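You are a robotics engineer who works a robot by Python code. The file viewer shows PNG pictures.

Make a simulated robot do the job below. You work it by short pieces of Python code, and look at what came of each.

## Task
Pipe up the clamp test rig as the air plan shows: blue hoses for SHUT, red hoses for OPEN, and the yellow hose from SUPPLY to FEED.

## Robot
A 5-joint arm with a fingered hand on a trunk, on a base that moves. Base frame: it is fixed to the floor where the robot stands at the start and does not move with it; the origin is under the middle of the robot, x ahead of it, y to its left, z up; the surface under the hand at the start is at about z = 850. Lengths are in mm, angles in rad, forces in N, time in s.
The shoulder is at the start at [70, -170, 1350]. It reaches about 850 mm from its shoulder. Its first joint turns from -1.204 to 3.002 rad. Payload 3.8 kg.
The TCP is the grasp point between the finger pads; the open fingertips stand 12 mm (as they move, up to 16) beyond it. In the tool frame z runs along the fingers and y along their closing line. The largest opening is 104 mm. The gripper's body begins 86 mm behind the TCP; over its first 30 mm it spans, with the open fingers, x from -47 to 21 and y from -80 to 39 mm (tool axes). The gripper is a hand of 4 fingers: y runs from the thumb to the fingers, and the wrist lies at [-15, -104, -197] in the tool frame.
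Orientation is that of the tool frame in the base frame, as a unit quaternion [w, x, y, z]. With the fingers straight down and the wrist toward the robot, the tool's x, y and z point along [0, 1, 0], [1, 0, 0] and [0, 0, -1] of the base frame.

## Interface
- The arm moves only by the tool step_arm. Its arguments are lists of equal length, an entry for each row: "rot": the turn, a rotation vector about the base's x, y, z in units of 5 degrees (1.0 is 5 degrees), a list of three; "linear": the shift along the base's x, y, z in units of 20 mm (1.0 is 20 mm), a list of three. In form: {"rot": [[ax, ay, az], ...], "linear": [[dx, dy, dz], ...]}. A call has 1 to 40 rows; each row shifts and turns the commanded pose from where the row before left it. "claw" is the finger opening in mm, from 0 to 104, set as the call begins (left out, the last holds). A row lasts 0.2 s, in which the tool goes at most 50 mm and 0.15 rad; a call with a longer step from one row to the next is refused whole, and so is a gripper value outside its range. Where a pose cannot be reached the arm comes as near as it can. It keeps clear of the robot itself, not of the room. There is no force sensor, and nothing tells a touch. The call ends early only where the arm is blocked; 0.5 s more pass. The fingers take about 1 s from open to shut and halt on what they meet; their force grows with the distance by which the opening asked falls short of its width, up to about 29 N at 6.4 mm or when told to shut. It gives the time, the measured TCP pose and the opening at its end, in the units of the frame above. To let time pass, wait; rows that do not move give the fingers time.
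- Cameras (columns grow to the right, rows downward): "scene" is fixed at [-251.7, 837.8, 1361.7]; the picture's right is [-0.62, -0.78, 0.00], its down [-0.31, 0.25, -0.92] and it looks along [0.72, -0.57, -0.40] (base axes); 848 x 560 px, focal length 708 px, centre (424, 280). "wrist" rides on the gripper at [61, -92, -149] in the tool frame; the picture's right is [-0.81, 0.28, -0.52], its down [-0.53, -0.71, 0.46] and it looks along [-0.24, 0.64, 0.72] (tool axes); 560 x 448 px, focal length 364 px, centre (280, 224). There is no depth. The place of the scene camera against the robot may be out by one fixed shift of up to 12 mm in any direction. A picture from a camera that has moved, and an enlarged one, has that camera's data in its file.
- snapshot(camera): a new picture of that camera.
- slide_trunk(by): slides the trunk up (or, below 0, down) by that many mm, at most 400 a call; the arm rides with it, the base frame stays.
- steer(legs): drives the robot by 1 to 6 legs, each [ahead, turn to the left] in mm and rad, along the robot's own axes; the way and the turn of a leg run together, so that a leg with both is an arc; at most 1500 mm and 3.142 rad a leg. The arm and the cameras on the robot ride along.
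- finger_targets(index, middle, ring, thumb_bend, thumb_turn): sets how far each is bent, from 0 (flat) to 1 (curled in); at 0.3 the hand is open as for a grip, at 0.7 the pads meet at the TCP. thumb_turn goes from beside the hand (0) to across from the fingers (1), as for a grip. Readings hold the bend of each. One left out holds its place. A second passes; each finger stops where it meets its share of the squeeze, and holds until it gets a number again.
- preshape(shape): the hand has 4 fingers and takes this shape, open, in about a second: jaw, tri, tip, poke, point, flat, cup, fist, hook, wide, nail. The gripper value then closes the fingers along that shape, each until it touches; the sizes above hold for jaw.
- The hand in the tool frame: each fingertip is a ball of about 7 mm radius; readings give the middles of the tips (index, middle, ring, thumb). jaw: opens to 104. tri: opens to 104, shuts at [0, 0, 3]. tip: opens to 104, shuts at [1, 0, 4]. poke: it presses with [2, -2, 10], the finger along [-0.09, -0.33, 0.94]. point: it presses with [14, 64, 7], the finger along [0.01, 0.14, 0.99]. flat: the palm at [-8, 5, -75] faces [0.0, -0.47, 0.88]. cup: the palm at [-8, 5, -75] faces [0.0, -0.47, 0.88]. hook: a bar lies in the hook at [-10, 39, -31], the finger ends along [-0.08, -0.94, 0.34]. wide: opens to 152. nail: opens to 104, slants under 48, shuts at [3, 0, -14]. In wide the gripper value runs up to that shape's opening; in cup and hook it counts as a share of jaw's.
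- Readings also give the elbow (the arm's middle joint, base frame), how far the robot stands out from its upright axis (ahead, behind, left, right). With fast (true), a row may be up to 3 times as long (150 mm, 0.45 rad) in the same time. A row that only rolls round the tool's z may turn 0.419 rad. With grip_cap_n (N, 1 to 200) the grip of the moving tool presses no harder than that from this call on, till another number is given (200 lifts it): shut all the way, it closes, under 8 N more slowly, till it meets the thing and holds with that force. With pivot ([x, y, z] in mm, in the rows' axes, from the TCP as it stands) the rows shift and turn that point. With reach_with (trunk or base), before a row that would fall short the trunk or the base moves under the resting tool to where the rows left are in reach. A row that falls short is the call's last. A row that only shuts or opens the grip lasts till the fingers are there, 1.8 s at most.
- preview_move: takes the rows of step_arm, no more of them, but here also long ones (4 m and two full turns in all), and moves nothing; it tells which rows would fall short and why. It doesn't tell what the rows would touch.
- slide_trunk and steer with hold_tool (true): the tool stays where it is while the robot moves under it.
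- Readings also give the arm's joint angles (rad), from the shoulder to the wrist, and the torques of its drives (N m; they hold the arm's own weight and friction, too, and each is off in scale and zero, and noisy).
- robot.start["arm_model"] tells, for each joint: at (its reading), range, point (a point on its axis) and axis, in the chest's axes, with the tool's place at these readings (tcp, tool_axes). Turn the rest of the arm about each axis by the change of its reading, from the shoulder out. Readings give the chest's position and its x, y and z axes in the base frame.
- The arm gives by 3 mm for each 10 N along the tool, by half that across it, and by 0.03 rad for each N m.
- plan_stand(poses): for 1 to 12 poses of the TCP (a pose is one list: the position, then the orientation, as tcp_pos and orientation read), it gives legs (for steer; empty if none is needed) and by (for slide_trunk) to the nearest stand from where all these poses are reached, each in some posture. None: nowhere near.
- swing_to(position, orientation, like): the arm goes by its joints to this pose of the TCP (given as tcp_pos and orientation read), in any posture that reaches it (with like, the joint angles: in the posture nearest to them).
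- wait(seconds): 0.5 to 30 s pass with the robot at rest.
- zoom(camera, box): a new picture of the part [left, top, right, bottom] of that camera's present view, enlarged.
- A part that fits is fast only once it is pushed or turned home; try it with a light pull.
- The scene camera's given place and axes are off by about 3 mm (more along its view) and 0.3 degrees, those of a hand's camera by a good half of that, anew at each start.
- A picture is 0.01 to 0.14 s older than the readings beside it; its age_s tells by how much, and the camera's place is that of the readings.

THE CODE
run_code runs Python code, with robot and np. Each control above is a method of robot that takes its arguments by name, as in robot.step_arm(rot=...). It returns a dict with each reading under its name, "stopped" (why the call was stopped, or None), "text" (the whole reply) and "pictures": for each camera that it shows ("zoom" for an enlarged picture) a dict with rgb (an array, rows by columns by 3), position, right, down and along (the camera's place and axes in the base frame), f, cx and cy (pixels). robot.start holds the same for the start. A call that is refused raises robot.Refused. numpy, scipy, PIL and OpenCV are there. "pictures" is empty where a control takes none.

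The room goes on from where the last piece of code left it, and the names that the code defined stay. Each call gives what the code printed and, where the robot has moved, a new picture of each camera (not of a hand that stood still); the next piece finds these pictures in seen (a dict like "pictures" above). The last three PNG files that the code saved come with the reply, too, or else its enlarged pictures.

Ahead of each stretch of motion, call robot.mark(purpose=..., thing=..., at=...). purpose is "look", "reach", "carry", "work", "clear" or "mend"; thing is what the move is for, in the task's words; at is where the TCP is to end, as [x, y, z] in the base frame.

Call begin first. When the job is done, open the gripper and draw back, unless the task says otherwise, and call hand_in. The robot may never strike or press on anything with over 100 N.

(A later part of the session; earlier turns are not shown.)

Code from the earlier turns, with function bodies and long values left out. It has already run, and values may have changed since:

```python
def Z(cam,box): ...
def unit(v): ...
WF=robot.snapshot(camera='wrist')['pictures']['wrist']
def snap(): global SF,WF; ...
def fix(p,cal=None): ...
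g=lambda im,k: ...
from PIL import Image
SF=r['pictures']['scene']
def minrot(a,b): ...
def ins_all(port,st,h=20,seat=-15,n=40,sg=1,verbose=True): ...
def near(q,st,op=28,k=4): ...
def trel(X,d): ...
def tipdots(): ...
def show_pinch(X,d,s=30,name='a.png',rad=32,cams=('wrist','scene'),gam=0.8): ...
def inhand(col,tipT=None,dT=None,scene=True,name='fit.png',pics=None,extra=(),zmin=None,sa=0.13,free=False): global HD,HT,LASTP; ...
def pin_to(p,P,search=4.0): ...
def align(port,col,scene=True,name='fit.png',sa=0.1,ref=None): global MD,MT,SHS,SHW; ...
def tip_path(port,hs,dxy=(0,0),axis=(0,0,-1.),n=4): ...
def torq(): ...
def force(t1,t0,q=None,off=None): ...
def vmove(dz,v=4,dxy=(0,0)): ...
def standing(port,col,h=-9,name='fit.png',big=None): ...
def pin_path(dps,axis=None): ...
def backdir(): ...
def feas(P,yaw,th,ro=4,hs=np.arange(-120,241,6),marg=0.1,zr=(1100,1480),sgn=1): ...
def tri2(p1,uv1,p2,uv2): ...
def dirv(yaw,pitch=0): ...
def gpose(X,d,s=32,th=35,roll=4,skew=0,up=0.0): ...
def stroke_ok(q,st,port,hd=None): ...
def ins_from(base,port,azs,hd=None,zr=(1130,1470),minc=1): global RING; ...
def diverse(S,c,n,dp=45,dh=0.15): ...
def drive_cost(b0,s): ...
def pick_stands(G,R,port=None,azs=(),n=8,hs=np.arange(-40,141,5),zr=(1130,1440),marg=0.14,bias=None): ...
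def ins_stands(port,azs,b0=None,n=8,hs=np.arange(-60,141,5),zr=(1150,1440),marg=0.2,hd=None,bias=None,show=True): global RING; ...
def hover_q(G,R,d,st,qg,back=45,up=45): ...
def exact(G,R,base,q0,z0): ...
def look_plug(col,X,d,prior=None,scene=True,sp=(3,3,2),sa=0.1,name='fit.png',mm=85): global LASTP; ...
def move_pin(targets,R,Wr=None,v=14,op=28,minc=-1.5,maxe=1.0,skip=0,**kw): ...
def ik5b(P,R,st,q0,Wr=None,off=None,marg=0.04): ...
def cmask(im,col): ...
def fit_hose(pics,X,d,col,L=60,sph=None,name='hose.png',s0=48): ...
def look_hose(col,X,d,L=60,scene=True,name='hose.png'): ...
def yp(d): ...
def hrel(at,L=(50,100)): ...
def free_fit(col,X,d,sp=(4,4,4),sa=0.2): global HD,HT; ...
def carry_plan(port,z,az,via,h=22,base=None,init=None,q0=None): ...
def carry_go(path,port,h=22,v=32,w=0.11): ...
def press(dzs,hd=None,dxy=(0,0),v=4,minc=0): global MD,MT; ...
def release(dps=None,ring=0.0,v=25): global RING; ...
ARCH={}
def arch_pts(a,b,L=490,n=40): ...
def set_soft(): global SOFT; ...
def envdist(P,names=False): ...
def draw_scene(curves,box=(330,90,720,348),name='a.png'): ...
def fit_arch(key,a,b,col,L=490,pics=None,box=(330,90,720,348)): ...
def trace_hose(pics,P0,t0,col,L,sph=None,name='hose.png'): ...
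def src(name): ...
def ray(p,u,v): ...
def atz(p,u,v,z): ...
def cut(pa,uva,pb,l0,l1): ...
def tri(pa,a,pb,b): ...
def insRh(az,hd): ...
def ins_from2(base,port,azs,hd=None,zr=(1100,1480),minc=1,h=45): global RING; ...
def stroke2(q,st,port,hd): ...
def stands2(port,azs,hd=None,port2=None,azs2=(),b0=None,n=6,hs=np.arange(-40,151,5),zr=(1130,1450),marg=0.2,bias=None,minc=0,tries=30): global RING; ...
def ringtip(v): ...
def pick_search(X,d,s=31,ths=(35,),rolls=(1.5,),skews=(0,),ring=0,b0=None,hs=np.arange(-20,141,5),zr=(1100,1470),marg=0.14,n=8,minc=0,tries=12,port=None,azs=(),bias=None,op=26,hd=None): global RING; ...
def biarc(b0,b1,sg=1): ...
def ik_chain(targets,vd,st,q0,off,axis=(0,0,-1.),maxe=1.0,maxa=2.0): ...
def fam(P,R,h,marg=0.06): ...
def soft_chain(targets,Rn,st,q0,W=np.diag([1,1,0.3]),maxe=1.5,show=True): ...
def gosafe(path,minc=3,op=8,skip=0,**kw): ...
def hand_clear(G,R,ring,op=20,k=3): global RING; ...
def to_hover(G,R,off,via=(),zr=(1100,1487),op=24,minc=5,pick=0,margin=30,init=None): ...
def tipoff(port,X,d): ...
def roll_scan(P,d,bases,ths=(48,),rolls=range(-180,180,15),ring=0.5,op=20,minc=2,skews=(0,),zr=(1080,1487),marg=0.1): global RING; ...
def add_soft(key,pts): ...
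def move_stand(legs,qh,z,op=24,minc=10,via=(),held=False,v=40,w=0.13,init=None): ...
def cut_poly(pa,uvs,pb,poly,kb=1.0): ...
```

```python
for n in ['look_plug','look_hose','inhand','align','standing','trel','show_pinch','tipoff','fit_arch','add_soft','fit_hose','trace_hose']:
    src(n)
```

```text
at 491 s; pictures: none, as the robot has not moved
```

```python
def ps(*ns):
    for n in ns:
        try: print(src(n))
        except Exception as e: print(n,'ERR',e)
ps('snap','Z','zoom_at','wcam','proj','ray','atz','tri','cut','cut_poly','topview','tiles','g','pin_to','fix')
```

```text
('lib14.py', "def snap():\n    global WF,SF\n    WF=robot.snapshot(camera='wrist')['pictures']['wrist'];SF=robot.snapshot(camera='scene')['pictures']['scene']")
None
('lib9.py', "def zoom_at(cam,full,X,mm=60,maxz=6):\n    f=fix(full);uv=proj(f,X);dist=(np.array(X)-f['position'])@f['along']\n    H,W=(560,848) if cam=='scene' else (448,560)\n    if dist<20 or not(0<uv[0]<W and 0<uv[1]<H): return None\n    h=min(max(mm*f['f']/dist,H/maxz),H);w=h*W/H\n    l=np.clip(uv[0]-w/2,0,W-w);t=np.clip(uv[1]-h/2,0,H-h)\n    return Z(cam,[l,t,l+w,t+h])")
('lib26.py', 'def wcam():\n    """the hand camera\'s place as the readings give it, with no picture"""\n    R=quat2R(CUR[\'orientation\'])@_R0.T;P=np.array(CUR[\'tcp_pos\'])\n    return dict(position=P+R@(W0[\'position\']-_P0),right=R@W0[\'right\'],down=R@W0[\'down\'],along=R@W0[\'along\'],f=W0[\'f\'],cx=280.,cy=224.)')
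None
None
None
None
None
('lib60.py', 'def cut_poly(pa,uvs,pb,poly,kb=1.0):\n    out=[];poly=np.array(poly,float)*kb\n    for uv in uvs:\n        for l0,l1 in zip(poly[:-1],poly[1:]):\n            X=cut(pa,uv,pb,l0,l1);w=proj(fix(pb),X);t=(w-l0)@(l1-l0)/((l1-l0)@(l1-l0))\n            if -0.02<=t<=1.02: out.append(X);print(uv,X.round(1))\n    return np.array(out)')
('lib4.py', "def topview(pics,xr,yr,z,res=0.6,name='top.png',grid=50,fix=None):\n    X=np.arange(xr[1],xr[0],-res);Y=np.arange(yr[1],yr[0],-res)\n    G=np.stack(np.meshgrid(X,Y,indexing='ij')+(np.full((len(X),len(Y)),float(z)),),-1) if isinstance(np.meshgrid(X,Y),tuple) else np.stack(np.meshgrid(X,Y,indexing='ij')+[np.full((len(X),len(Y)),float(z))],-1)\n    out=np.zeros(G.shape,np.uint8)\n    for p in pics:\n        if fix: p=fix(p)\n        uv=(proj(p,G)-0.5).astype(np.float32);H,W=p['rgb'].shape[:2]\n        m=(uv[...,0]>=0)&(uv[...,0]<=W-1)&(uv[...,1]>=0)&(uv[...,1]<=H-1)&((G-p['position'])@p['along']>0)\n        out[m]=cv2.remap(p['rgb'],uv[...,0],uv[...,1],cv2.INTER_LINEAR)[m]\n    I=Image.fromarray(out);d=ImageDraw.Draw(I)\n    for x in range(int(np.ceil(xr[0]/grid)*grid),int(xr[1]),grid):\n        d.text((0,(xr[1]-x)/res-5),str(x),fill=(255,255,0))\n        for y in range(int(np.ceil(yr[0]/grid)*grid),int(yr[1]),grid):\n            u,v=(yr[1]-y)/res,(xr[1]-x)/res; d.line([u-3,v,u+3,v],fill=(255,255,255));d.line([u,v-3,u,v+3],fill=(255,255,255))\n    for y in range(int(np.ceil(yr[0]/grid)*grid),int(yr[1]),grid): d.text(((yr[1]-y)/res-10,0),str(y),fill=(255,255,0))\n    I.save(name); return out")
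('lib4.py', "def tiles(box,zf=4.0):\n    w,h=848/zf,560/zf; out=[]\n    nx=int(np.ceil((box[2]-box[0])/(w-4)));ny=int(np.ceil((box[3]-box[1])/(h-4)))\n    for i in range(nx):\n        for j in range(ny):\n            l=min(max(0,box[0]+i*(w-4)),848-w);t=min(max(0,box[1]+j*(h-4)),560-h)\n            out.append(Z('scene',[l,t,l+w,t+h]))\n    return out")
None
('lib34.py', 'def pin_to(p,P,search=4.0):\n    """the picture\'s camera, shifted so that the port P lies where the picture shows its ring"""\n    f=dict(fix(p));o=ring_obs(p,P,search)\n    if o is None or o[4]>0.3 or abs(o[3]-7.4)>0.7: return f,None\n    z=(P-f[\'position\'])@f[\'along\'];e=(np.array(o[0])-proj(f,P))*z/f[\'f\'];sh=-(f[\'right\']*e[0]+f[\'down\']*e[1])\n    f[\'position\']=f[\'position\']+sh;return f,sh')
('lib24.py', "def fix(p,cal=None):\n    if p.get('fixed') and cal is None: return p\n    p=p.get('raw',p);k=kind(p)\n    c=(cal or CAL)[k]\n    if cal is None and k=='wrist' and np.abs(np.array(p['position'])-VCP).max()<0.05: c=c+VC\n    A=np.array([p['right'],p['down'],p['along']],float).T\n    u,s,vt=np.linalg.svd(A);A=u@vt\n    B=A@Rot.from_rotvec(c[3:6]).as_matrix()\n    o=dict(p);o.update(position=np.array(p['position'])+A@c[:3],right=B[:,0],down=B[:,1],along=B[:,2],fixed=True,raw=p)\n    return o")
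at 491 s; pictures: none, as the robot has not moved
```

```python
ps('gpose','solve_all','ik5b','ik_axis','insRh','ins_from2','stands2','stroke2','roll_scan','hand_clear','plan_path')
```

```text
('lib37.py', 'def gpose(X,d,s=32,th=35,roll=4,skew=0,up=0.0):\n    """skew>0: the plug\'s tip lies toward the thumb"""\n    G,R=grasp_pose(X,d,s,D(th),1,up,D(roll));n=R@np.array([np.sin(D(th)),0,-np.cos(D(th))])\n    return G,rodr(n,-D(skew))@R')
('lib10.py', 'def solve_all(P,R,base,zr=(1060,1487),marg=0.03):\n    P=np.array(P,float);C=Rz(base[2]);Rc=C.T@R;W=C.T@(P-[base[0],base[1],0])+Rc@WC;a7=Rc@A7\n    q2=np.arctan2(-a7[1],_v0@a7);q2=(q2+0.5)%np.pi-0.5\n    v=_v0*np.cos(q2)[...,None]-np.array([0,1.,0])*np.sin(q2)[...,None]\n    o=W-(SH+_a*_u+_b*v);e=np.hypot(o[...,0],o[...,1]);out=[]\n    idx=np.argwhere((e==minimum_filter(e,3))&(e<70)&(o[...,2]>zr[0]-60)&(o[...,2]<zr[1]+60))\n    for i,j in sorted(map(tuple,idx),key=lambda k:e[k])[:5]:\n        n=np.cross(_u[i,j],v[i,j]);m=np.cross(a7,n)\n        q=[_q1[i,j],q2[i,j],_q4[i,j],wrap(np.arctan2(_u[i,j]@a7,v[i,j]@a7)-_q4[i,j]),np.arctan2(m@Rc[:,0],n@Rc[:,0])]\n        q,z,er=ik6(P,R,base,q,o[i,j,2],it=15)\n        if er<1e-3 and zr[0]<=z<=zr[1] and np.all(q>QR[:,0]+marg) and np.all(q<QR[:,1]-marg) and all(np.abs(q-a).max()>0.03 for a,_ in out): out.append((q,z))\n    return out')
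('lib40.py', 'def ik5b(P,R,st,q0,Wr=None,off=None,marg=0.04):\n    """as ik5, but with the joint limits as bounds"""\n    q,e,er=ik5(P,R,st,q0,Wr,off)\n    if e<0.15 and np.minimum(q-QR[:,0],QR[:,1]-q).min()>marg: return q,e,er\n    W=np.eye(3) if Wr is None else Wr\n    def res(q):\n        t,Rr,_,_=fk(q,st);return np.r_[(t+Rr@off-P)/3,W@Rot.from_matrix(R@Rr.T).as_rotvec()]\n    q=least_squares(res,np.clip(q0,QR[:,0]+marg+1e-3,QR[:,1]-marg-1e-3),bounds=(QR[:,0]+marg,QR[:,1]-marg)).x\n    t,Rr,_,_=fk(q,st);return q,np.linalg.norm(t+Rr@off-P),np.degrees(Rot.from_matrix(R@Rr.T).as_rotvec())')
('lib8.py', 'def ik_axis(P,ptool,st,q0,off,axis=(0,0,-1.),it=60):\n    """tool point off at P, tool direction ptool along axis; the spin is free"""\n    q=np.array(q0,float);axis=np.array(axis,float)\n    for k in range(it):\n        t,Rr,pts,ax=fk(q,st);t=t+Rr@off;a=Rr@ptool\n        e=np.r_[(P-t)/100,axis-a]\n        J=np.vstack([np.cross(ax,t-pts).T/100,np.cross(ax,a).T])\n        d=np.linalg.solve(J.T@J+1e-6*np.eye(5),J.T@e);m=np.abs(d).max()\n        if m>0.15:d*=0.15/m\n        q=np.clip(q+d,QR[:,0]+0.03,QR[:,1]-0.03)\n        if m<2e-6:break\n    t,Rr,_,_=fk(q,st)\n    return q,np.linalg.norm(P-t-Rr@off),np.degrees(np.arccos(np.clip((Rr@ptool)@axis,-1,1)))')
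('lib51.py', 'def insRh(az,hd):\n    th=np.arctan2(hd[2],hd[0]);R=insR(D(az),th,1);return R@minrot(unit(hd),np.array([np.cos(th),0,np.sin(th)]))')
('lib51.py', 'def ins_from2(base,port,azs,hd=None,zr=(1100,1480),minc=1,h=45):\n    global RING\n    hd=ND if hd is None else hd;keep=RING;RING=RSHUT;out=[]\n    for az in azs:\n        R=insRh(az,hd)\n        for q,z in solve_all(PORT[port]+[0,0,h]-R@PIN,R,base,zr,0.12):\n            o=stroke2(q,np.r_[base[:3],z],port,hd)\n            if o and o[0][0]>minc and o[0][4]>20 and o[1]<25: out.append((az,z,q,o))\n    RING=keep;return out')
('lib51.py', "def stands2(port,azs,hd=None,port2=None,azs2=(),b0=None,n=6,hs=np.arange(-40,151,5),zr=(1130,1450),marg=0.2,bias=None,minc=0,tries=30):\n    global RING\n    b0=ST if b0 is None else b0;hd=ND if hd is None else hd;A=[]\n    for az in azs:\n        R=insRh(az,hd);S=stands_for(PORT[port]+[0,0,45]-R@PIN,R,hs,zr,marg);A.append(np.c_[S,np.full(len(S),az)])\n    S=np.vstack(A)\n    if not len(S): print('no stand');return S\n    pre=np.hypot(S[:,0]-b0[0],S[:,1]-b0[1])/350+np.abs(S[:,2]-b0[2])/0.9+np.array([posture_cost(s[4:9]) for s in S])+(np.array([bias(s) for s in S]) if bias else 0);S=S[np.argsort(pre)[:5000]]\n    c=np.array([drive_cost(b0,s)+abs(s[3]-b0[3])/1500+posture_cost(s[4:9])+(bias(s) if bias else 0) for s in S]);out=[]\n    for i in diverse(S,c,tries):\n        s=S[i];L=best_legs(b0,s);keep=RING;RING=RSHUT;o=stroke2(s[4:9],s[:4],port,hd);RING=keep\n        if L is None or o is None or o[0][4]<20 or o[0][0]<minc or o[1]>22: continue\n        io=ins_from2(s[:3],port2,azs2) if port2 else []\n        out.append(s);print(len(out)-1,round(c[i],2),'az',s[9],s[:4].round(2).tolist(),s[4:9].round(2).tolist(),np.round(L,2).tolist(),o[0][:3],round(o[1]),[(a,round(z),round(o[0][0])) for a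,z,q,o in io])\n        if len(out)>=n:break\n    return np.array(out)")
('lib51.py', 'def stroke2(q,st,port,hd):\n    P=PORT[port];azs=[];worst=(99,);q0=q\n    for hs in ((45,60,82),(32,20,14)):\n        q=q0\n        for h in hs:\n            q,e,a=ik_axis(P+[0,0,h],hd,st,q,PIN,it=30)\n            if e>0.1 or a>0.1 or np.minimum(q-QR[:,0],QR[:,1]-q).min()<0.08: return None\n            azs.append(azof(fk(q,st)[1]))\n            if h in (20,45,82): worst=min(worst,clearance(q,st,12,2,True),key=lambda c:c[0])\n    return worst,max(azs)-min(azs)')
('lib58.py', 'def roll_scan(P,d,bases,ths=(48,),rolls=range(-180,180,15),ring=0.5,op=20,minc=2,skews=(0,),zr=(1080,1487),marg=0.1):\n    global RING\n    keep=RING;RING=ringtip(ring) if ring>0 else RFLAT;out=[]\n    for b in bases:\n        b=np.array(b[:3],float);o=[]\n        for th in ths:\n          for ro in rolls:\n            for sk in skews:\n              G,R=gpose(np.array(P,float),d,0,th,ro,sk)\n              for q,z in solve_all(G-R@PIN,R,b,zr,marg):\n                c=clearance(q,np.r_[b,z],op,2,True)\n                if c[0]>minc and c[4]>15: o.append((th,ro,sk,round(z),round(float(np.minimum(q-QR[:,0],QR[:,1]-q).min()),2),round(c[0]),c[1]));out.append((b,th,ro,sk,z,q,c))\n        print(b.round(2).tolist(),o)\n    RING=keep;return out')
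('lib55.py', 'def hand_clear(G,R,ring,op=20,k=3):\n    """clearance of the hand alone at a pose"""\n    global RING\n    keep=RING;RING=ringtip(ring) if ring>0 else RFLAT\n    t,R0,_,_=fk(Q,ST);P,r=body_spheres(Q,ST,op);RING=keep\n    m=np.linalg.norm(P-t,axis=1)<260;L=(P[m]-t)@R0;W=G-R@PIN+L@R.T;d=envdist(W)-r[m]\n    return d,L')
('lib44.py', 'def plan_path(qa,qb,st,via=(),N=14,op=14,margin=25,off=None,wp=1/12.,held=True,init=None,wa=2.5):\n    """smooth joint path whose pinch point follows a curve through via and keeps clear"""\n    from scipy.interpolate import PchipInterpolator,CubicSpline\n    off=PIN if off is None else off\n    pos=lambda q:(lambda F:F[0]+F[1]@off)(fk(q,st))\n    W=np.array([pos(qa)]+[np.array(v,float) for v in via]+[pos(qb)]);s=np.r_[0,np.cumsum(np.linalg.norm(np.diff(W,axis=0),axis=1)+25)];s/=s[-1]\n    u=np.linspace(0,1,N+1);des=PchipInterpolator(s,W)(u) if len(W)>2 else W[0]+(W[1]-W[0])*u[:,None]\n    X=qa+(qb-qa)*u[:,None] if init is None else spline_q([qa]+list(init)+[qb],st,N+1)\n    def dist(q):\n        P,r=body_spheres(q,st,op);d=envdist(P)-r\n        if held:\n            t,R,_,_=fk(q,st);d=np.r_[d,envdist(t+R@HT)-3.5]\n        return d,selfdist(P[:-3],r[:-3],st)\n    da,db=dist(qa)[0],dist(qb)[0]\n    d0_,d1_=fk(qa,st)[1]@HD,fk(qb,st)[1]@HD;rv_=Rot.from_matrix(minrot(d0_,d1_)).as_rotvec();ddes=[Rot.from_rotvec(rv_*min(1,1.25*a)).apply(d0_) for a in u]\n    def knot(q,i):\n        d,sd=dist(q);m=np.minimum(margin,np.minimum(da+np.linalg.norm(des[i]-des[0])*0.4,db+np.linalg.norm(des[i]-des[-1])*0.4))\n        return np.r_[(pos(q)-des[i])*wp,(fk(q,st)[1]@HD-ddes[i])*(wa if held else 0),np.maximum(m-d,0)/3,np.maximum(30-sd,0)/5,np.maximum(0.12-np.minimum(q-QR[:,0],QR[:,1]-q),0)*40]\n    D2=np.zeros((N-1,N+1))\n    for i in range(N-1):D2[i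,i:i+3]=[1,-2,1]\n    D1=np.diff(np.eye(N+1),axis=0);L=np.kron(np.vstack([D2*N*N*0.10,D1*N*0.25]),np.eye(5))\n    for it in range(30):\n        H=L.T@L;g=H@X.ravel();H=H.copy()\n        for i in range(1,N):\n            r0=knot(X[i],i);J=np.array([(knot(X[i]+1e-4*e,i)-r0)/1e-4 for e in np.eye(5)]).T\n            H[5*i:5*i+5,5*i:5*i+5]+=J.T@J;g[5*i:5*i+5]+=J.T@r0\n        k=slice(5,5*N);dx=-np.linalg.solve(H[k,k]+np.eye(5*N-5)*1.0,g[k]);m=np.abs(dx).max()\n        X[1:N]+=dx.reshape(-1,5)*min(1,0.15/m)*(1 if it<15 else 0.5)\n        if m<2e-3:break\n    return CubicSpline(u,X)(np.linspace(0,1,200))')
at 491 s; pictures: none, as the robot has not moved
```

```python
ps('gosafe','go','move_pin','to_hover','move_stand','tip_path','press','release','trunk','drive','mark','ft','soft_chain','ik_chain')
```

```text
('lib54.py', "def gosafe(path,minc=3,op=8,skip=0,**kw):\n    c=check(path,ST,op,skip)\n    if c[0]<minc or c[1]<10: raise RuntimeError('too close: not moved')\n    return go(path,**kw)")
('lib8.py', "def go(path,claw=None,cap=None,dry=False,quiet=False,**kw):\n    qs=time_path(np.array(path),ST,**kw);lin,rot=rows_of(qs,ST)\n    if dry:\n        r=robot.preview_move(rot=rot[:40],linear=lin[:40]);print(len(lin),'rows;',r['text'].split('\\n')[0][:300]);return\n    goal=fk(qs[-1],ST)[:2];off=TP-fk(qs[0],ST)[0]\n    for i in range(0,len(lin),40):\n        a=dict(rot=rot[i:i+40],linear=lin[i:i+40])\n        if claw is not None and i==0:a['claw']=float(claw)\n        if cap is not None and i==0:a['grip_cap_n']=float(cap)\n        r=upd(robot.step_arm(**a))\n        if r['stopped']:break\n    if not quiet or r['stopped']:\n        status(r);print('   rows',len(lin),'end err',(TP-goal[0]-off).round(1).tolist(),np.degrees(Rot.from_matrix(TR_@goal[1].T).as_rotvec()).round(2).tolist())\n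    return r")
('lib40.py', 'def move_pin(targets,R,Wr=None,v=14,op=28,minc=-1.5,maxe=1.0,skip=0,**kw):\n    """the pinch point (as measured) through the targets, the orientation as near R as the arm can; refuses a bad plan"""\n    Rm=R@TR_.T@fk(Q,ST)[1];off=mpin()-pinpos();qs=[Q];es=[]\n    for a in targets:\n        q,e,er=ik5b(np.array(a)+off,Rm,ST,qs[-1],Wr,PIN);qs.append(q);es.append(e)\n    print(\'end err\',round(max(es),1),er.round(1),near(qs[-1],ST,op,3))\n    path=spline_q(qs,ST);c=check(path,ST,op,skip)\n    if max(es)>maxe or c[0]<minc or c[1]<5: raise RuntimeError(\'bad plan, not moved\')\n    return go(path,v=v,acc=6,v1=4,**kw)')
('lib56.py', 'def to_hover(G,R,off,via=(),zr=(1100,1487),op=24,minc=5,pick=0,margin=30,init=None):\n    """trunk to the height of the exact grasp, and the arm to a hover; the order that keeps higher is taken"""\n    sol=solve_all(G-R@PIN,R,ST,zr,0.06);assert sol,\'no posture\'\n    qg,zg=sorted(sol,key=lambda s:posture_cost(s[0])+np.abs(s[0]-Q).max()/3)[pick];st=np.r_[ST[:3],zg]\n    qh,e,er=ik5b(G+off,R,st,qg,None,PIN);print(\'trunk\',round(zg),\'grasp\',qg.round(2),\'hover\',qh.round(2),round(e,1),er.round(1),near(qg,st,op,3));assert e<2\n    if zg>ST[3]-25:\n        path=plan_path(Q,qh,st,via=via,op=op,held=False,margin=margin,init=init);c=check(path,st,op);assert c[0]>minc and c[1]>10\n        trunk(zg);u=np.linspace(0,1,len(path))[:,None];go(path+(Q-path[0])*(1-u),v=40,w=0.13)\n    else:\n        path=plan_path(Q,qh,ST,via=via,op=op,held=False,margin=margin,init=init);c=check(path,ST,op)\n        cz=min(clearance(qh,np.r_[ST[:3],z],op)[0] for z in np.linspace(ST[3],zg,12));print(\'trunk way\',round(cz));assert c[0]>minc and c[1]>10 and cz>minc\n        go(path,v=40,w=0.13);trunk(zg)\n    return qg')
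('lib59.py', 'def move_stand(legs,qh,z,op=24,minc=10,via=(),held=False,v=40,w=0.13,init=None):\n    """arm to its next posture in free air, then the drive, then the trunk"""\n    path=plan_path(Q,qh,ST,via=via,op=op,held=held,margin=40,init=init);c=check(path,ST,op)\n    p=leg_path(ST,legs,10) if len(legs) else np.array([ST[:3]]);cd=min(clearance(qh,np.r_[a[:3],ST[3]],op)[0] for a in p);cb=base_clear(p[:,0],p[:,1],p[:,2]).min()\n    cz=min(clearance(qh,np.r_[p[-1][:3],a],op)[0] for a in np.linspace(ST[3],z,12));print(\'drive clear\',round(cd),\'base\',round(cb),\'trunk way\',round(cz),\'hand\',mpin(qh,ST).round(),mpin(qh,np.r_[p[-1][:3],z]).round())\n    assert c[0]>minc and c[1]>10 and cd>minc and cb>20 and cz>minc\n    go(path,v=v,w=w)\n    if len(legs): drive(legs)\n    if abs(z-ST[3])>4: trunk(z)')
('lib34.py', "def tip_path(port,hs,dxy=(0,0),axis=(0,0,-1.),n=4):\n    P=PORT[port]+[dxy[0],dxy[1],0];qs=[Q];h0=(fk(Q,ST)[0]+fk(Q,ST)[1]@MT)[2]-P[2]\n    for h in hs:\n        q,e,a=ik_axis(P+[0,0,h],MD,ST,qs[-1],MT,axis);qs.append(q)\n        if e>0.2 or a>0.3: print('tip_path off',h,round(e,1),round(a,1))\n    return spline_q(qs,ST)")
('lib45.py', 'def press(dzs,hd=None,dxy=(0,0),v=4,minc=0):\n    """the pinch point straight down by dzs (a list), while the hand turns so that hd comes upright"""\n    global MT,MD\n    MT=np.array([4.6,-0.8,3.8]);t,R,_,_=fk(Q,ST);X0=t+R@MT;h0=R.T@np.array([0,0,-1.]);hd=h0 if hd is None else hd;qs=[Q]\n    for i,dz in enumerate(dzs):\n        f_=min(1,(i+1)/max(len(dzs)-1,1));q,e,a=ik_axis(X0+np.array([dxy[0]*f_,dxy[1]*f_,dz]),unit(h0+(hd-h0)*f_),ST,qs[-1],MT);qs.append(q)\n        if e>0.3 or a>0.5: raise RuntimeError(\'press: out of reach\')\n    MD=unit(hd);c=clearance(qs[-1],ST,8,2,True)\n    if c[0]<minc and not c[2].startswith(\'plug\'):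 raise RuntimeError(\'press: too close \'+str(c))\n    go(spline_q(qs,ST),v=v,w=0.05,acc=3,v1=3,quiet=True);print(\'t\',CUR[\'t\'],\'tcp\',TP.round(1).tolist(),\'op\',CUR[\'opening\'],\'torq\',torq(),\'F\',force(torq(),TREF)[0])')
('lib47.py', "def release(dps=None,ring=0.0,v=25):\n    global RING\n    b_=backdir();dps=[b_*8+[0,0,14],b_*30+[0,0,48],b_*55+[0,0,95]] if dps is None else dps\n    t,R,_,_=fk(Q,ST);X0=t+R@PIN;qs=[Q]\n    for dp in dps: qs.append(ik5b(X0+dp,R,ST,qs[-1],None,PIN,0.08)[0])\n    path=spline_q(qs,ST);RING=np.array([-28,60,0.]);c=check(path[25:],ST,30,0)\n    if c[0]<2 or c[1]<5: raise RuntimeError('bad way out')\n    mark('clear','plugged hose',fk(path[-1],ST)[0])\n    ft(index=0.59,thumb_bend=0.59,thumb_turn=0.965,ring=ring);go(path,v=v);RING=np.array(CUR['fingertips'][2])")
('lib8.py', "def trunk(z):\n    dz=float(z-ST[3])\n    while abs(dz)>0.5:\n        d=float(np.clip(dz,-400,400));r=upd(robot.slide_trunk(by=d));dz-=d\n        if r['stopped']:break\n    status(CUR)")
('lib8.py', 'def drive(legs):\n    r=upd(robot.steer(legs=[[float(a),float(b)] for a,b in legs]));status(r);return r')
('lib8.py', 'def mark(p,t,at): robot.mark(purpose=p,thing=t,at=[float(round(a,1)) for a in at])')
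None
('lib54.py', "def soft_chain(targets,Rn,st,q0,W=np.diag([1,1,0.3]),maxe=1.5,show=True):\n    qs=[q0]\n    for P in targets:\n        q,e,er=ik5b(np.array(P,float),Rn,st,qs[-1],W,PIN,0.06);R=fk(q,st)[1];qs.append(q)\n        if show: print(np.round(P).tolist(),q.round(2),round(e,1),'z',yp(R[:,2]),'y',yp(R[:,1]),clearance(q,st,6,0,True)[:3])\n        if e>maxe: raise RuntimeError('out of reach: not moved')\n    return qs")
('lib53.py', "def ik_chain(targets,vd,st,q0,off,axis=(0,0,-1.),maxe=1.0,maxa=2.0):\n    qs=[q0]\n    for P in targets:\n        q,e,a=ik_axis(np.array(P,float),vd,st,qs[-1],off,axis);qs.append(q)\n        if e>maxe or a>maxa: raise RuntimeError(f'out of reach {np.round(P)} {e:.1f} {a:.1f}: not moved')\n    return qs")
at 491 s; pictures: none, as the robot has not moved
```

```python
ps('look_plug','look_hose','inhand','align','standing','trel','show_pinch','tipoff','fit_arch','add_soft','fit_hose','trace_hose')
```

```text
m(),c,mm),zoom_at('scene',S0,c,90) if scene else None) if p is not None]\n    global LASTP;LASTP=pics\n    X,d=fit_plug(pics,X,d,col,prior,None,finger_sph(),name,sp=sp,sa=sa,extra=tipdots());trel(X,d);return X,d")
('lib42.py', "def look_hose(col,X,d,L=60,scene=True,name='hose.png'):\n    c=X-d*(40+L/2);pics=[p for p in (zoom_at('wrist',wcam(),c,L+50),zoom_at('scene',S0,c,90) if scene else None) if p is not None]\n    return fit_hose(pics,X,d,col,L,finger_sph(),name)")
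('lib33.py', "def inhand(col,tipT=None,dT=None,scene=True,name='fit.png',pics=None,extra=(),zmin=None,sa=0.13,free=False):\n    global HT,HD,LASTP\n    tipT=HT if tipT is None else np.array(tipT,float);dT=HD if dT is None else unit(dT)\n    X=TP+TR_@tipT;d=TR_@dT;c=X-d*12\n    if pics is None: pics=[zoom_at('wrist',wcam(),c,85)]+([zoom_at('scene',S0,c,90)] if scene else []);pics=[p for p in pics if p is not None]\n    LASTP=pics;T=np.array(CUR['fingertips']);mid=TP+TR_@midT();yv=TR_@unit(T[0]-T[3])\n    def prior(X,d):\n        v=mid-X;v=v-(v@d)*d;return list(v/3)+[(v@yv)/1.2,(d@yv)/0.2]\n    X,d=fit_plug(pics,X,d,col,None if free else prior,None,finger_sph(),name,sp=(2.5,2.5,2.5),sa=sa,extra=extra,zmin=zmin,quiet=True)\n    HT=TR_.T@(X-TP);HD=TR_.T@d;y=unit(T[0]-T[3]);sd=unit(y-HD*(HD@y));nn=np.cross(HD,sd)*np.sign(HD[0])\n    print('t',CUR['t'],'n',FITN,'tip',X.round(1).tolist(),'yaw/pitch',round(np.degrees(np.arctan2(d[1],d[0]))),round(np.degrees(np.arcsin(d[2])),1),'| theta',round(theta(),1),'side',round(np.degrees(np.arcsin(HD[1])),1),'op',CUR['opening'],'s/y/deep',{n:[round(float(a),1) for a in ((HT-t)@HD,(t-HT)@sd,(t-HT)@nn)] for n,t in zip('imrt',T)})\n    return X,d")
('lib34.py', 'def align(port,col,scene=True,name=\'fit.png\',sa=0.1,ref=None):\n    """the held plug against the port; MT, MD: its tip and axis in the model\'s tool frame"""\n    global MT,MD,SHW,SHS\n    P=PORT[port];X=TP+TR_@HT;c=(P+X+[0,0,25])/2;mm=max(80,np.linalg.norm(X-P)+65)\n    pw=zoom_at(\'wrist\',wcam(),c,mm);ps=zoom_at(\'scene\',S0,c,mm) if scene else None;pics=[];out=[]\n    for p,kd in ((pw,\'w\'),(ps,\'s\')):\n        if p is None: continue\n        sh=None\n        for n in [port]+list(ref or []):\n            f,sh=pin_to(p,PORT[n])\n            if sh is not None: break\n        if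 sh is None:\n            if kd==\'s\': f[\'position\']=f[\'position\']+SHS\n        elif kd==\'s\': SHS=sh\n        else: SHW=sh\n        pics.append(f);out.append(None if sh is None else sh.round(1).tolist())\n    an=np.linspace(0,2*np.pi,24);ring=P+7.4*np.c_[np.cos(an),np.sin(an),0*an]\n    X,d=inhand(col,pics=pics,name=name,extra=[ring],zmin=P[2],sa=sa)\n    t,R,_,_=fk(Q,ST);MT=R.T@(X-t);MD=R.T@d;k=(P[2]-X[2])/d[2]\n    print(\'   cam shifts\',out,\'tip-port\',(X-P).round(2).tolist(),\'tilt\',np.degrees(d[:2]).round(1).tolist())\n    return X,d')
None
('lib32.py', 'def trel(X,d):\n    """where each fingertip stands from the plug\'s axis: s, y (closing), n (+ = tips short of the axis, toward the hand)"""\n    yv=unit(TR_[:,1]-d*(d@TR_[:,1]));n=np.cross(yv,d);n*=-np.sign(n@TR_[:,2]);T=np.array(CUR[\'fingertips\'])@TR_.T+TP;dT=TR_.T@d\n    print(\'  theta\',round(np.degrees(np.arctan2(dT[2],abs(dT[0]))),1),\'side\',round(np.degrees(np.arcsin(dT[1])),1),{k:[round(float(a),1) for a in ((X-t)@d,(t-X)@yv,(t-X)@n)] for k,t in zip(\'imrt\',T)},\'op\',CUR[\'opening\'])')
None
('lib57.py', 'def tipoff(port,X,d):\n    """from the fingertips\' middle to the port\'s axis, and their height over the port"""\n    m=TP+TR_@midT();v=PORT[port]-m;return v[:2],-v[2]')
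('lib49.py', "def fit_arch(key,a,b,col,L=490,pics=None,box=(330,90,720,348)):\n    pics=[Z('scene',list(box))] if pics is None else pics;A,B=PORT[a]+[0,0,33],PORT[b]+[0,0,33];u=np.linspace(0,1,50)[:,None];up=np.array([0,0,1.])\n    F=[(fix(p),distance_transform_edt(cmask(p['rgb'],col)<0.6).astype(np.float32)) for p in pics];from math import comb\n    W=np.hstack([comb(6,i)*u**i*(1-u)**(6-i) for i in range(7)]);C0=arch_pts(a,b,L,50);K0=np.linalg.lstsq(W,C0,rcond=None)[0];ch=unit((B-A)*[1,1,0])\n    def cur(x):\n        K=K0.copy();K[1,2]+=x[9];K[5,2]+=x[10];K[2:5]+=x[:9].reshape(3,3);return W@K\n    def res(x):\n        C=cur(x);r=[np.minimum(remapv(dt,proj(f,C)[None])[0]*((C-f['position'])@f['along'])/f['f'],45)/4 for f,dt in F]\n        return np.r_[np.concatenate(r),(np.linalg.norm(np.diff(C,axis=0),axis=1).sum()-L)/6,x/60,x[:9].reshape(3,3)@ch/50]\n    sd=np.cross(ch,up);best=None\n    for l in (-150,-75,0,75,150):\n        s=least_squares(res,np.r_[np.tile(sd*l-up*l*l/500,3),0,0]+1e-3,diff_step=None,jac=lambda x:np.array([(res(x+e*2)-res(x-e*2))/4 for e in np.eye(11)]).T,max_nfev=25,loss='soft_l1')\n        if best is None or s.cost<best.cost: best=s\n    ARCH[key]=cur(best.x);set_soft();print('arch',key,'cost',round(best.cost,1),'apex',ARCH[key][ARCH[key][:,2].argmax()].round())")
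('lib59.py', 'def add_soft(key,pts):\n    pts=np.array(pts,float);s=np.r_[0,np.cumsum(np.linalg.norm(np.diff(pts,axis=0),axis=1))];u=np.linspace(0,s[-1],50)\n    ARCH[key]=np.c_[[np.interp(u,s,pts[:,i]) for i in range(3)]].T;set_soft()')
('lib42.py', 'def fit_hose(pics,X,d,col,L=60,sph=None,name=\'hose.png\',s0=48):\n    """centre line from the plug\'s rear on, as a function of s (mm from the plug\'s tip)"""\n    e1=unit(np.cross(d,[0.05,0.1,1]));e2=np.cross(d,e1);us=np.arange(0,L+.1,2.0);kn=np.linspace(0,L,int(L/12)+2);F=[(fix(p),cmask(p[\'rgb\'],col)) for p in pics]\n    def curve(x):\n        a=np.interp(us,kn,x[2:2+len(kn)]);b=np.interp(us,kn,x[2+len(kn):]);t=-d+a[:,None]*e1+b[:,None]*e2;t/=np.linalg.norm(t,axis=1)[:,None]\n        return X-d*s0+x[0]*e1+x[1]*e2+np.vstack([np.zeros(3),np.cumsum((t[1:]+t[:-1]),0)])\n    x=np.zeros(2+2*len(kn));obs=[]\n    for Lc in list(np.arange(14,L,10))+[L,L]:\n        C=curve(x);obs=[]\n        for f,m in F:\n            uv=proj(f,C);k=f[\'f\']/((C-f[\'position\'])@f[\'along\']);tg=np.gradient(uv,axis=0);tl=np.linalg.norm(tg,axis=1);nv=np.c_[tg[:,1],-tg[:,0]]/tl[:,None]\n            ok=(us>=3)&(us<=Lc)&(tl>0.5*k)\n            if sph is not None: ok&=~hid_arr(C,f[\'position\'],X+[0,0,1e4],d,(sph[0],sph[1]+2))\n            ts=np.arange(-8,8.01,0.2);pr=remapv(m,uv[:,None]+nv[:,None]*(ts[None,:,None]*k[:,None,None]));dl=3\n            gr=np.zeros_like(pr);gr[:,dl:-dl]=pr[:,2*dl:]-pr[:,:-2*dl]\n            for i in np.where(ok)[0]:\n                best=None\n                for w in (13,14,15,16):\n                    j=np.arange(w,len(ts)-w);a,b=np.clip(gr[i,j-w],0,0.6),np.clip(-gr[i,j+w],0,0.6);cs=np.r_[0,np.cumsum(pr[i])];ins=(cs[j+w-2]-cs[j-w+3])/(2*w-5)\n                    sc=(a+b+2*np.minimum(a,b))*(ins>0.45)*np.exp(-0.5*(ts[j]/3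)**2)*(1 if w==15 else 0.95);jj=sc.argmax()\n                    if best is None or sc[jj]>best[0]: best=(sc[jj],ts[j[jj]],min(a[jj],b[jj]))\n                if best[0]>0.35: obs.append((f,i,nv[i],uv[i]+nv[i]*best[1]*k[i],k[i],1.0 if best[2]>0.2 else 0.4))\n        def res(x):\n            C=curve(x);A=x[2:].reshape(2,-1)\n            return np.r_[[((proj(f,C[i])-t)@n)/k*w/0.3 for f,i,n,t,k,w in obs],x[:2]/0.5,A[:,0]/0.12,np.diff(A,axis=1).ravel()/0.15,np.diff(A,2,axis=1).ravel()/0.12]\n        x=least_squares(res,x,loss=\'soft_l1\',max_nfev=6).x\n    C=curve(x);ims=[]\n    for f,m in F:\n        c=C[len(C)//2];k=f[\'f\']/((c-f[\'position\'])@f[\'along\']);uv=proj(f,c);rad=(L/2+25)*k\n        pp=dict(f);pp[\'rgb\']=g(f[\'rgb\'],0.8);ims.append(crop(pp,uv[0],uv[1],rad,200/rad,[tuple(o[3]) for o in obs[::3] if o[0] is f],[[tuple(a) for a in proj(f,C)]]))\n    if name: saverow(ims,name)\n    print(\'hose obs\',[sum(o[0] is f for o in obs) for f,m in F])\n    def at(s):\n        P=np.array([np.interp(s-s0,us,C[:,j]) for j in range(3)]);i=int(np.clip((s-s0)/2,2,len(C)-3));return P,unit(C[i-2]-C[i+2])\n    return at')
('lib50.py', 'def trace_hose(pics,P0,t0,col,L,sph=None,name=\'hose.png\'):\n    """follow a hose from the point P0 in the direction t0"""\n    return fit_hose(pics,np.array(P0,float),-unit(t0),col,L,sph,name,s0=0)')
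at 491 s; pictures: none, as the robot has not moved
```

```python
snap()
Image.fromarray(g(SF['rgb'],0.85)).resize((1272,840),Image.LANCZOS).save('a.png')
Image.fromarray(g(WF['rgb'],0.85)).resize((1120,896),Image.LANCZOS).save('b.png')
p=Z('scene',[330,110,660,328]);Image.fromarray(g(p['rgb'],0.85)).save('c.png');PS=p
```

```text
at 491 s; pictures: a.png, b.png, c.png
```

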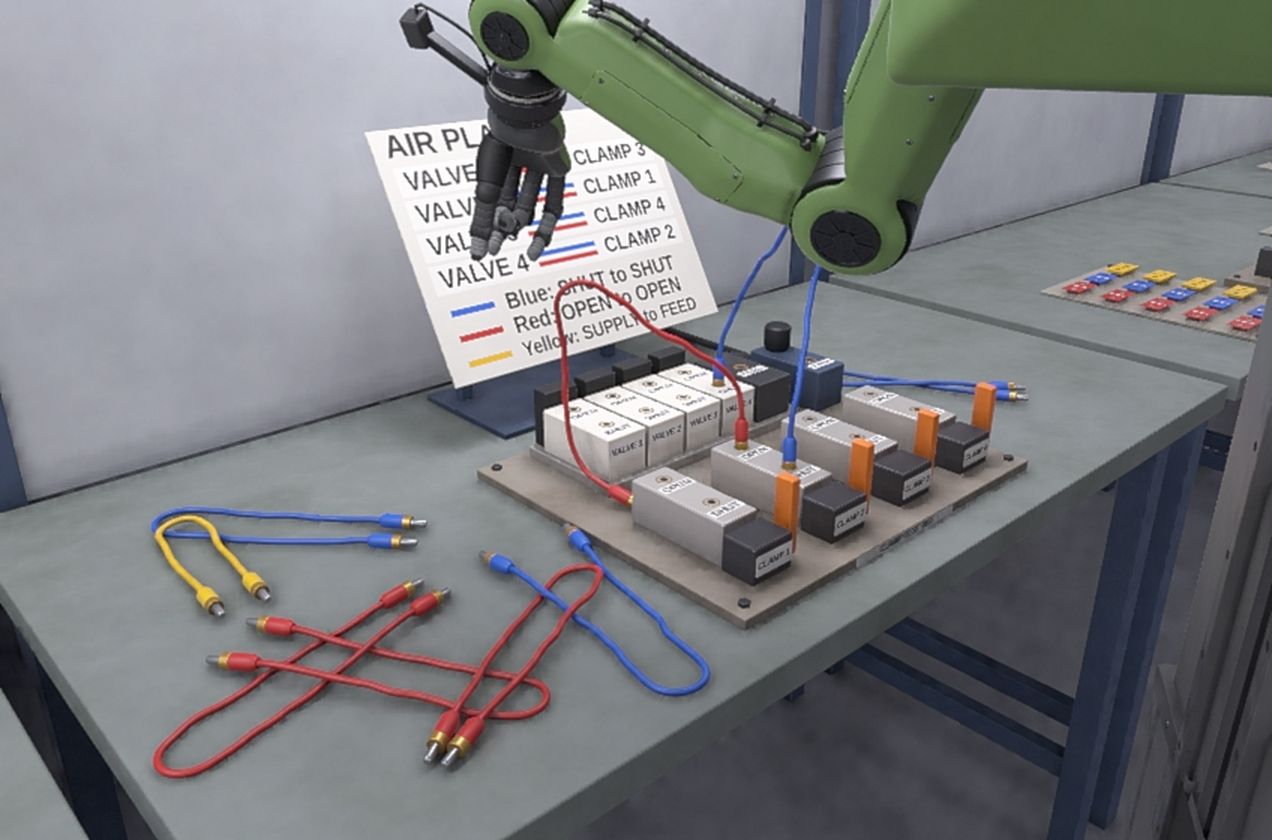

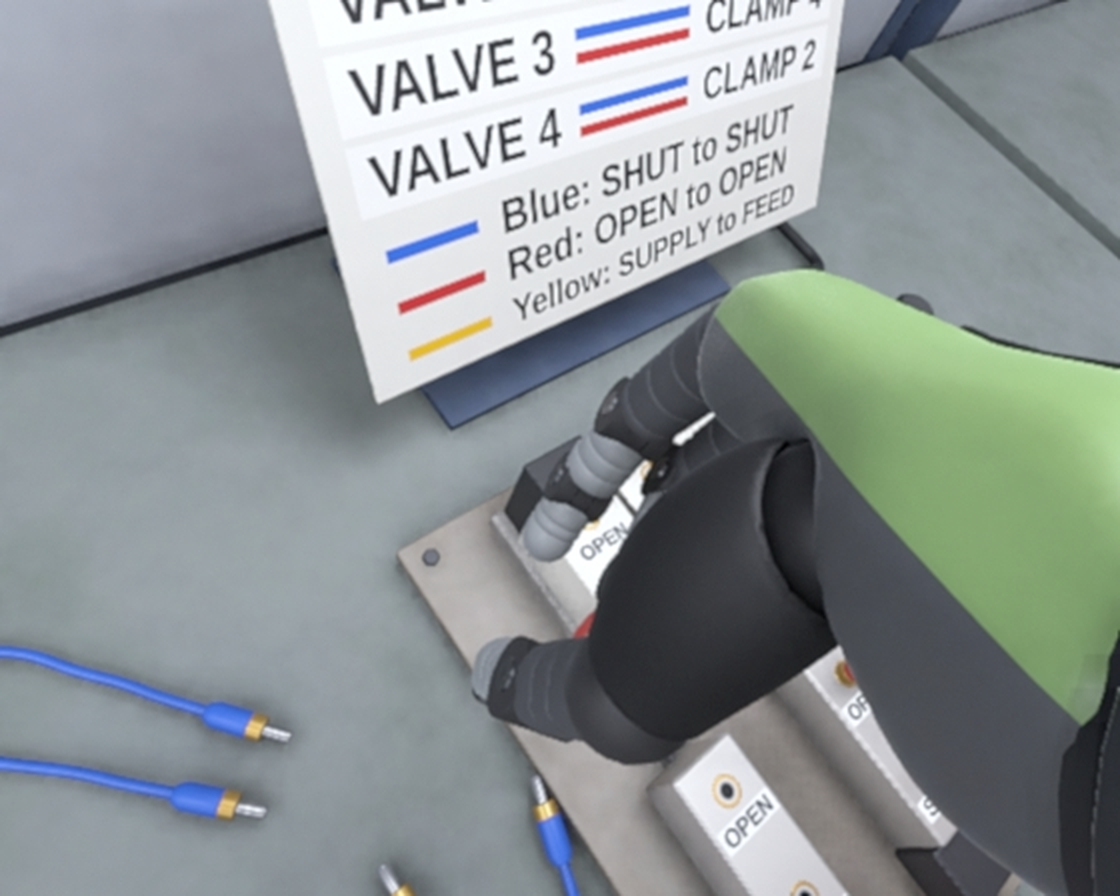

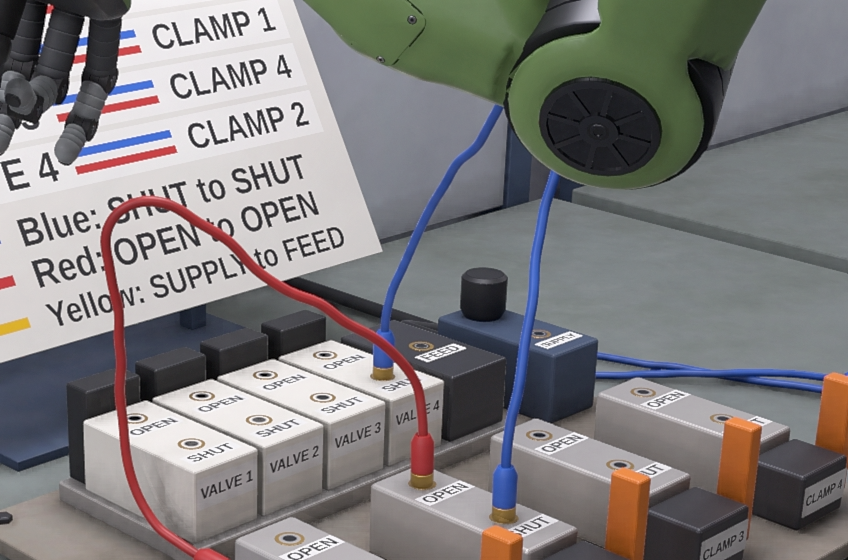

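```python
import subprocess
print(subprocess.run("grep -n -i 'nail' lib*.py | cut -c1-220; ls -t *.png | head -40",shell=True,capture_output=True,text=True).stdout)
PS2=Z('scene',[345,255,465,350]);Image.fromarray(g(PS2['rgb'],0.8)).save('a.png')
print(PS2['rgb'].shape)
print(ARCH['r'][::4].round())
print(src('ft'));print(src('check')[1]);print(src('clearance')[1]);print(src('near')[1]);print(src('build_env')[1])
```

```text
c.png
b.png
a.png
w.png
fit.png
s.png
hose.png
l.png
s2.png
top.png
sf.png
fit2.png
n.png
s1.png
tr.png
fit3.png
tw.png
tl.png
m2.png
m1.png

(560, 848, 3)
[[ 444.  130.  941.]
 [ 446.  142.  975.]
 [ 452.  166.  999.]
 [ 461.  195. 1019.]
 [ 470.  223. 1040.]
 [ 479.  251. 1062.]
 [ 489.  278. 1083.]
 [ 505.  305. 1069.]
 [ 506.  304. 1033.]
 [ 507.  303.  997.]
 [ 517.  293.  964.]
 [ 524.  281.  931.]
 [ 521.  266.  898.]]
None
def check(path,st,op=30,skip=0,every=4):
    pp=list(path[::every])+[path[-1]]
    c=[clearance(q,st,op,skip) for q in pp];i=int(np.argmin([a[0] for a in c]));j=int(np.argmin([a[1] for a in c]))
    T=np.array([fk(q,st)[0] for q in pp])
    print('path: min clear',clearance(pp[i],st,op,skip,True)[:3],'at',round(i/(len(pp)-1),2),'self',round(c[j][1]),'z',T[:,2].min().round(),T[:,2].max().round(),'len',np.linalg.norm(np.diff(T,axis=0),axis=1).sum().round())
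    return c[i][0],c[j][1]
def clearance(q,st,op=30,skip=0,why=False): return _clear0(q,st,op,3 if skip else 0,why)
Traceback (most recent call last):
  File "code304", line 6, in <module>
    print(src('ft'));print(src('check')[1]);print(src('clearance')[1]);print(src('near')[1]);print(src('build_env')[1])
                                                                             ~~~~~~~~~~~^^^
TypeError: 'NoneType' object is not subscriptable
at 491 s; pictures: a.png
```

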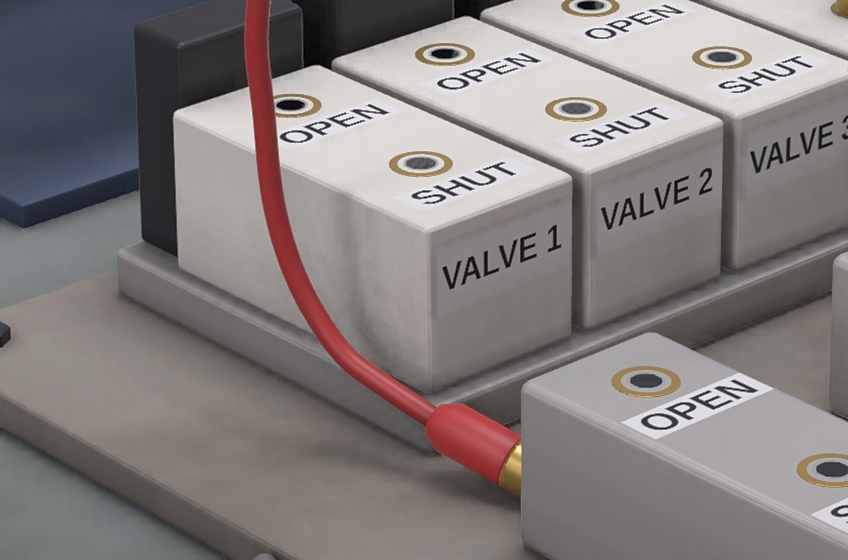

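```python
import linecache,inspect
ks=[k for k in linecache.cache if str(k).startswith('code')];print(len(ks))
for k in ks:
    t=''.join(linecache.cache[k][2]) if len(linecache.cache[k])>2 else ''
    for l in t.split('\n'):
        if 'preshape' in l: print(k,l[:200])
print(subprocess.run("grep -n -A7 -E '^def (ft|near|fshow|standing|show_pinch|midT|ringtip|theta|force|torq)\\(' lib*.py | cut -c1-260 | tail -70; grep -n 'preshape' lib*.py | cut -c1-200",shell=True,capture_output=True,text=True).stdout)
```

```text
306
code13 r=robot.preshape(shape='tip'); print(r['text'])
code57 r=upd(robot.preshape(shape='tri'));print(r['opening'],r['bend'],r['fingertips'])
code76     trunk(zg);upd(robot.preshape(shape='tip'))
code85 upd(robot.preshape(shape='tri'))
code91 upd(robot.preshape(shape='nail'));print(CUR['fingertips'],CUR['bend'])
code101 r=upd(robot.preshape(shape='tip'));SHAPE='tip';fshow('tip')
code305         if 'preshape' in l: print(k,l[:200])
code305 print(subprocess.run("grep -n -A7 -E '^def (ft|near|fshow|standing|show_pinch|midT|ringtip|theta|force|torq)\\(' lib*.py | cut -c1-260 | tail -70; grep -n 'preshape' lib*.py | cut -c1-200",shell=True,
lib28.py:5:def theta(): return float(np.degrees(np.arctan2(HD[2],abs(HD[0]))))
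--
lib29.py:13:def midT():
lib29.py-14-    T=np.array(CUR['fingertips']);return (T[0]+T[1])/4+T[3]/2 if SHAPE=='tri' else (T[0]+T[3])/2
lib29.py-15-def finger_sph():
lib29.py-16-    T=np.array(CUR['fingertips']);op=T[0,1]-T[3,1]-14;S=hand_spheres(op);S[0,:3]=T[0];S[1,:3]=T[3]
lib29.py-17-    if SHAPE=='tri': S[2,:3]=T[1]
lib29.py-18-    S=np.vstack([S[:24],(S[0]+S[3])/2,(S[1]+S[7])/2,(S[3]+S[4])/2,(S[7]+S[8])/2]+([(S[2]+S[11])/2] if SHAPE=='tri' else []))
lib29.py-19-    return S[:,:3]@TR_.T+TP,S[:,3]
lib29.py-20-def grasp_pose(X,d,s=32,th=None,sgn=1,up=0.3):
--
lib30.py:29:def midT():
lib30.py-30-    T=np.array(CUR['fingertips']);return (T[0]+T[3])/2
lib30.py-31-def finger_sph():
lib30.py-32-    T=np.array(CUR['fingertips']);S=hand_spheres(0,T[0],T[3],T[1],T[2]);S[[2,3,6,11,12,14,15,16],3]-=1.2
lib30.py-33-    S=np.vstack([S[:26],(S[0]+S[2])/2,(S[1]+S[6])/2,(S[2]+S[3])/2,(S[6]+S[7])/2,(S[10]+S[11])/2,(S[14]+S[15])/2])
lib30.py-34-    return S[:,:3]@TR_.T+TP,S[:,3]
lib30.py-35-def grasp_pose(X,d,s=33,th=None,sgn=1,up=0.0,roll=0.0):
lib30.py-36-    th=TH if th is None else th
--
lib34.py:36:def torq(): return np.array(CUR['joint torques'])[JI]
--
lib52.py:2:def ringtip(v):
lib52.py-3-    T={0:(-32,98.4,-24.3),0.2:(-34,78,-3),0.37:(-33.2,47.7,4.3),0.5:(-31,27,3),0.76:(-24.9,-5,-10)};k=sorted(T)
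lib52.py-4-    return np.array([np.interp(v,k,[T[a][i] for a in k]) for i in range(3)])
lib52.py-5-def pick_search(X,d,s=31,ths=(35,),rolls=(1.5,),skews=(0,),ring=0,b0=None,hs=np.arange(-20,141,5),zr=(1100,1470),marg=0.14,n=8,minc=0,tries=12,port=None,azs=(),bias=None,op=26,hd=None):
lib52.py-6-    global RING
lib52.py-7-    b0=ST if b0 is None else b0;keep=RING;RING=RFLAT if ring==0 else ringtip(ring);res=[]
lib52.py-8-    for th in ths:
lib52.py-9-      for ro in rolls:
at 491 s; pictures: none, as the robot has not moved
```

```python
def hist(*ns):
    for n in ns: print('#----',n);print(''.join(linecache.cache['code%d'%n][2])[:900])
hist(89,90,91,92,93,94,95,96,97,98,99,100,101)
```

```text
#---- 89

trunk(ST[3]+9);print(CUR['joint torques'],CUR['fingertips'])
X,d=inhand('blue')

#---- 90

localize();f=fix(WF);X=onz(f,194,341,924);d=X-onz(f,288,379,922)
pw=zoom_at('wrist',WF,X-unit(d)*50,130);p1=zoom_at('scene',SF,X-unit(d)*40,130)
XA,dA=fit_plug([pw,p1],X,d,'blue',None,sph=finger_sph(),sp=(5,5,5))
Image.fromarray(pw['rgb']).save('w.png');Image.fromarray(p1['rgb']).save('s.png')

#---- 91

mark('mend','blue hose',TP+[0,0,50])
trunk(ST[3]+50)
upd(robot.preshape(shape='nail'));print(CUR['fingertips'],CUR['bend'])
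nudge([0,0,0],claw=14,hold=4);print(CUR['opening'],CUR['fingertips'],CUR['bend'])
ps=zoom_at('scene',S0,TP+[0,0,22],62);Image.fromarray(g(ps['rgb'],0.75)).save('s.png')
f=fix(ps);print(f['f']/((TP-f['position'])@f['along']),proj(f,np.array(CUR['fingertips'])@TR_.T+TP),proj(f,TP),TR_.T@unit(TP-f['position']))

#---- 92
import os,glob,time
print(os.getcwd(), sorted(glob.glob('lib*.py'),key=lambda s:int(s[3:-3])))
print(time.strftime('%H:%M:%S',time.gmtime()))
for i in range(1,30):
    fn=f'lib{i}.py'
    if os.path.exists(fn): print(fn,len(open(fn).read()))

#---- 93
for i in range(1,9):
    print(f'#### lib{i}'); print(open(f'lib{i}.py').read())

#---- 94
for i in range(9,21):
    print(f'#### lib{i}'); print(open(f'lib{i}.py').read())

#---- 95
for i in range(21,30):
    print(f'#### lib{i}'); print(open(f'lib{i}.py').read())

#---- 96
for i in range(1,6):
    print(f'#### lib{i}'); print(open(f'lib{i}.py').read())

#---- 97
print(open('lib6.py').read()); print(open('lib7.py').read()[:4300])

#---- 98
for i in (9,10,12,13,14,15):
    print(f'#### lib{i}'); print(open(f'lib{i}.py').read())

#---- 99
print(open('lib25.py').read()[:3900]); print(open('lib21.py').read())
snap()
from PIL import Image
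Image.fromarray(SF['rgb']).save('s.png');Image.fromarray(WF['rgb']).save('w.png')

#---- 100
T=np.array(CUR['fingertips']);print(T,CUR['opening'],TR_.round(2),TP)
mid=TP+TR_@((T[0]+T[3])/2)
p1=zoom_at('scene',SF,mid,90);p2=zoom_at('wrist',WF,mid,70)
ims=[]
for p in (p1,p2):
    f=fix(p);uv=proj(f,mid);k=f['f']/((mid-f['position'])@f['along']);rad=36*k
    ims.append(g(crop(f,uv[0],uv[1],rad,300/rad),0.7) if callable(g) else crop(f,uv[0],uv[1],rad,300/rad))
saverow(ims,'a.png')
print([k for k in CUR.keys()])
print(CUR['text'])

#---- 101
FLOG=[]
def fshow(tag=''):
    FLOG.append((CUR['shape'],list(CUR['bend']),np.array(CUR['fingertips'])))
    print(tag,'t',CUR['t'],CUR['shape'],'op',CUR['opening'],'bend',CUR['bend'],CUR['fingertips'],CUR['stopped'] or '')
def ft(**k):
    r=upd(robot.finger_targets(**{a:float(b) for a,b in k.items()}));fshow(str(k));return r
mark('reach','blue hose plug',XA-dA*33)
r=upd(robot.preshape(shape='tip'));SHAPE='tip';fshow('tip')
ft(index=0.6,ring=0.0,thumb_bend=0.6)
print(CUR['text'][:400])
at 491 s; pictures: none, as the robot has not moved
```

```python
print(subprocess.run("grep -h -A8 -E '^def (near|standing|show_pinch|force|grasp_pose|set_soft|backdir)\\(' lib3*.py lib4*.py lib5*.py| cut -c1-260 | tail -60",shell=True,capture_output=True,text=True).stdout)
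f=fix(PS2)
uvs=[(430,412),(390,388),(350,360),(318,315),(290,265),(272,205),(264,140),(259,60),(258,5)]
for uv in uvs:
    o,v=f['position'],unit(ray(f,*uv)[1]) if isinstance(ray(f,*uv),tuple) else unit(ray(f,*uv))
    print(uv,[ (o+v*(y-o[1])/v[1]).round().tolist() for y in (260,270,280,290)])
```

```text
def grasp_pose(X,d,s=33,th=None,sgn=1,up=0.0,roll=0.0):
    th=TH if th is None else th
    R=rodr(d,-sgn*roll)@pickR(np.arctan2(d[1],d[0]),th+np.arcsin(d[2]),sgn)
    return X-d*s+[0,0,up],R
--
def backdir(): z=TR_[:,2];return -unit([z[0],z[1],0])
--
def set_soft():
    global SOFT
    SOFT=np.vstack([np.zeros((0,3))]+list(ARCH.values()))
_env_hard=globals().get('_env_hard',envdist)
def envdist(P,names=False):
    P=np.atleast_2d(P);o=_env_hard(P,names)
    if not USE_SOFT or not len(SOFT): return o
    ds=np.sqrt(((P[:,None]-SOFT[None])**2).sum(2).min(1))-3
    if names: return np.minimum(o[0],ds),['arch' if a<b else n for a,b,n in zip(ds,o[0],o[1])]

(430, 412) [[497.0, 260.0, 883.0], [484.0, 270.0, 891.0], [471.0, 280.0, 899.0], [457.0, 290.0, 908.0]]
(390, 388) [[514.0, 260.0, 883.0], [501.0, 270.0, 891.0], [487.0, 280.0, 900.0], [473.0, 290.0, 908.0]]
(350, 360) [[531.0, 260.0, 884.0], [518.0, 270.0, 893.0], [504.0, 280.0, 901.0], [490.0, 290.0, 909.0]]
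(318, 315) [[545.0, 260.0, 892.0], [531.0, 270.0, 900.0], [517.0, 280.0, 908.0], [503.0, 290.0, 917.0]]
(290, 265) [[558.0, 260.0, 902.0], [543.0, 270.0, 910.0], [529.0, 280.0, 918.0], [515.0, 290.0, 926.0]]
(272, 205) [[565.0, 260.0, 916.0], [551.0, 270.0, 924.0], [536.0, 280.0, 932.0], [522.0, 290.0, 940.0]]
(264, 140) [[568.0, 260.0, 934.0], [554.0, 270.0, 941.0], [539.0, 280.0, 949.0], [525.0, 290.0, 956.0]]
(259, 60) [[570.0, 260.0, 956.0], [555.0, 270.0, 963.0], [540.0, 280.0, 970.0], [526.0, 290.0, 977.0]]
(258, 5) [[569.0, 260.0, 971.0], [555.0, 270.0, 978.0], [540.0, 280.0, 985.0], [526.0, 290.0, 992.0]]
at 491 s; pictures: none, as the robot has not moved
```

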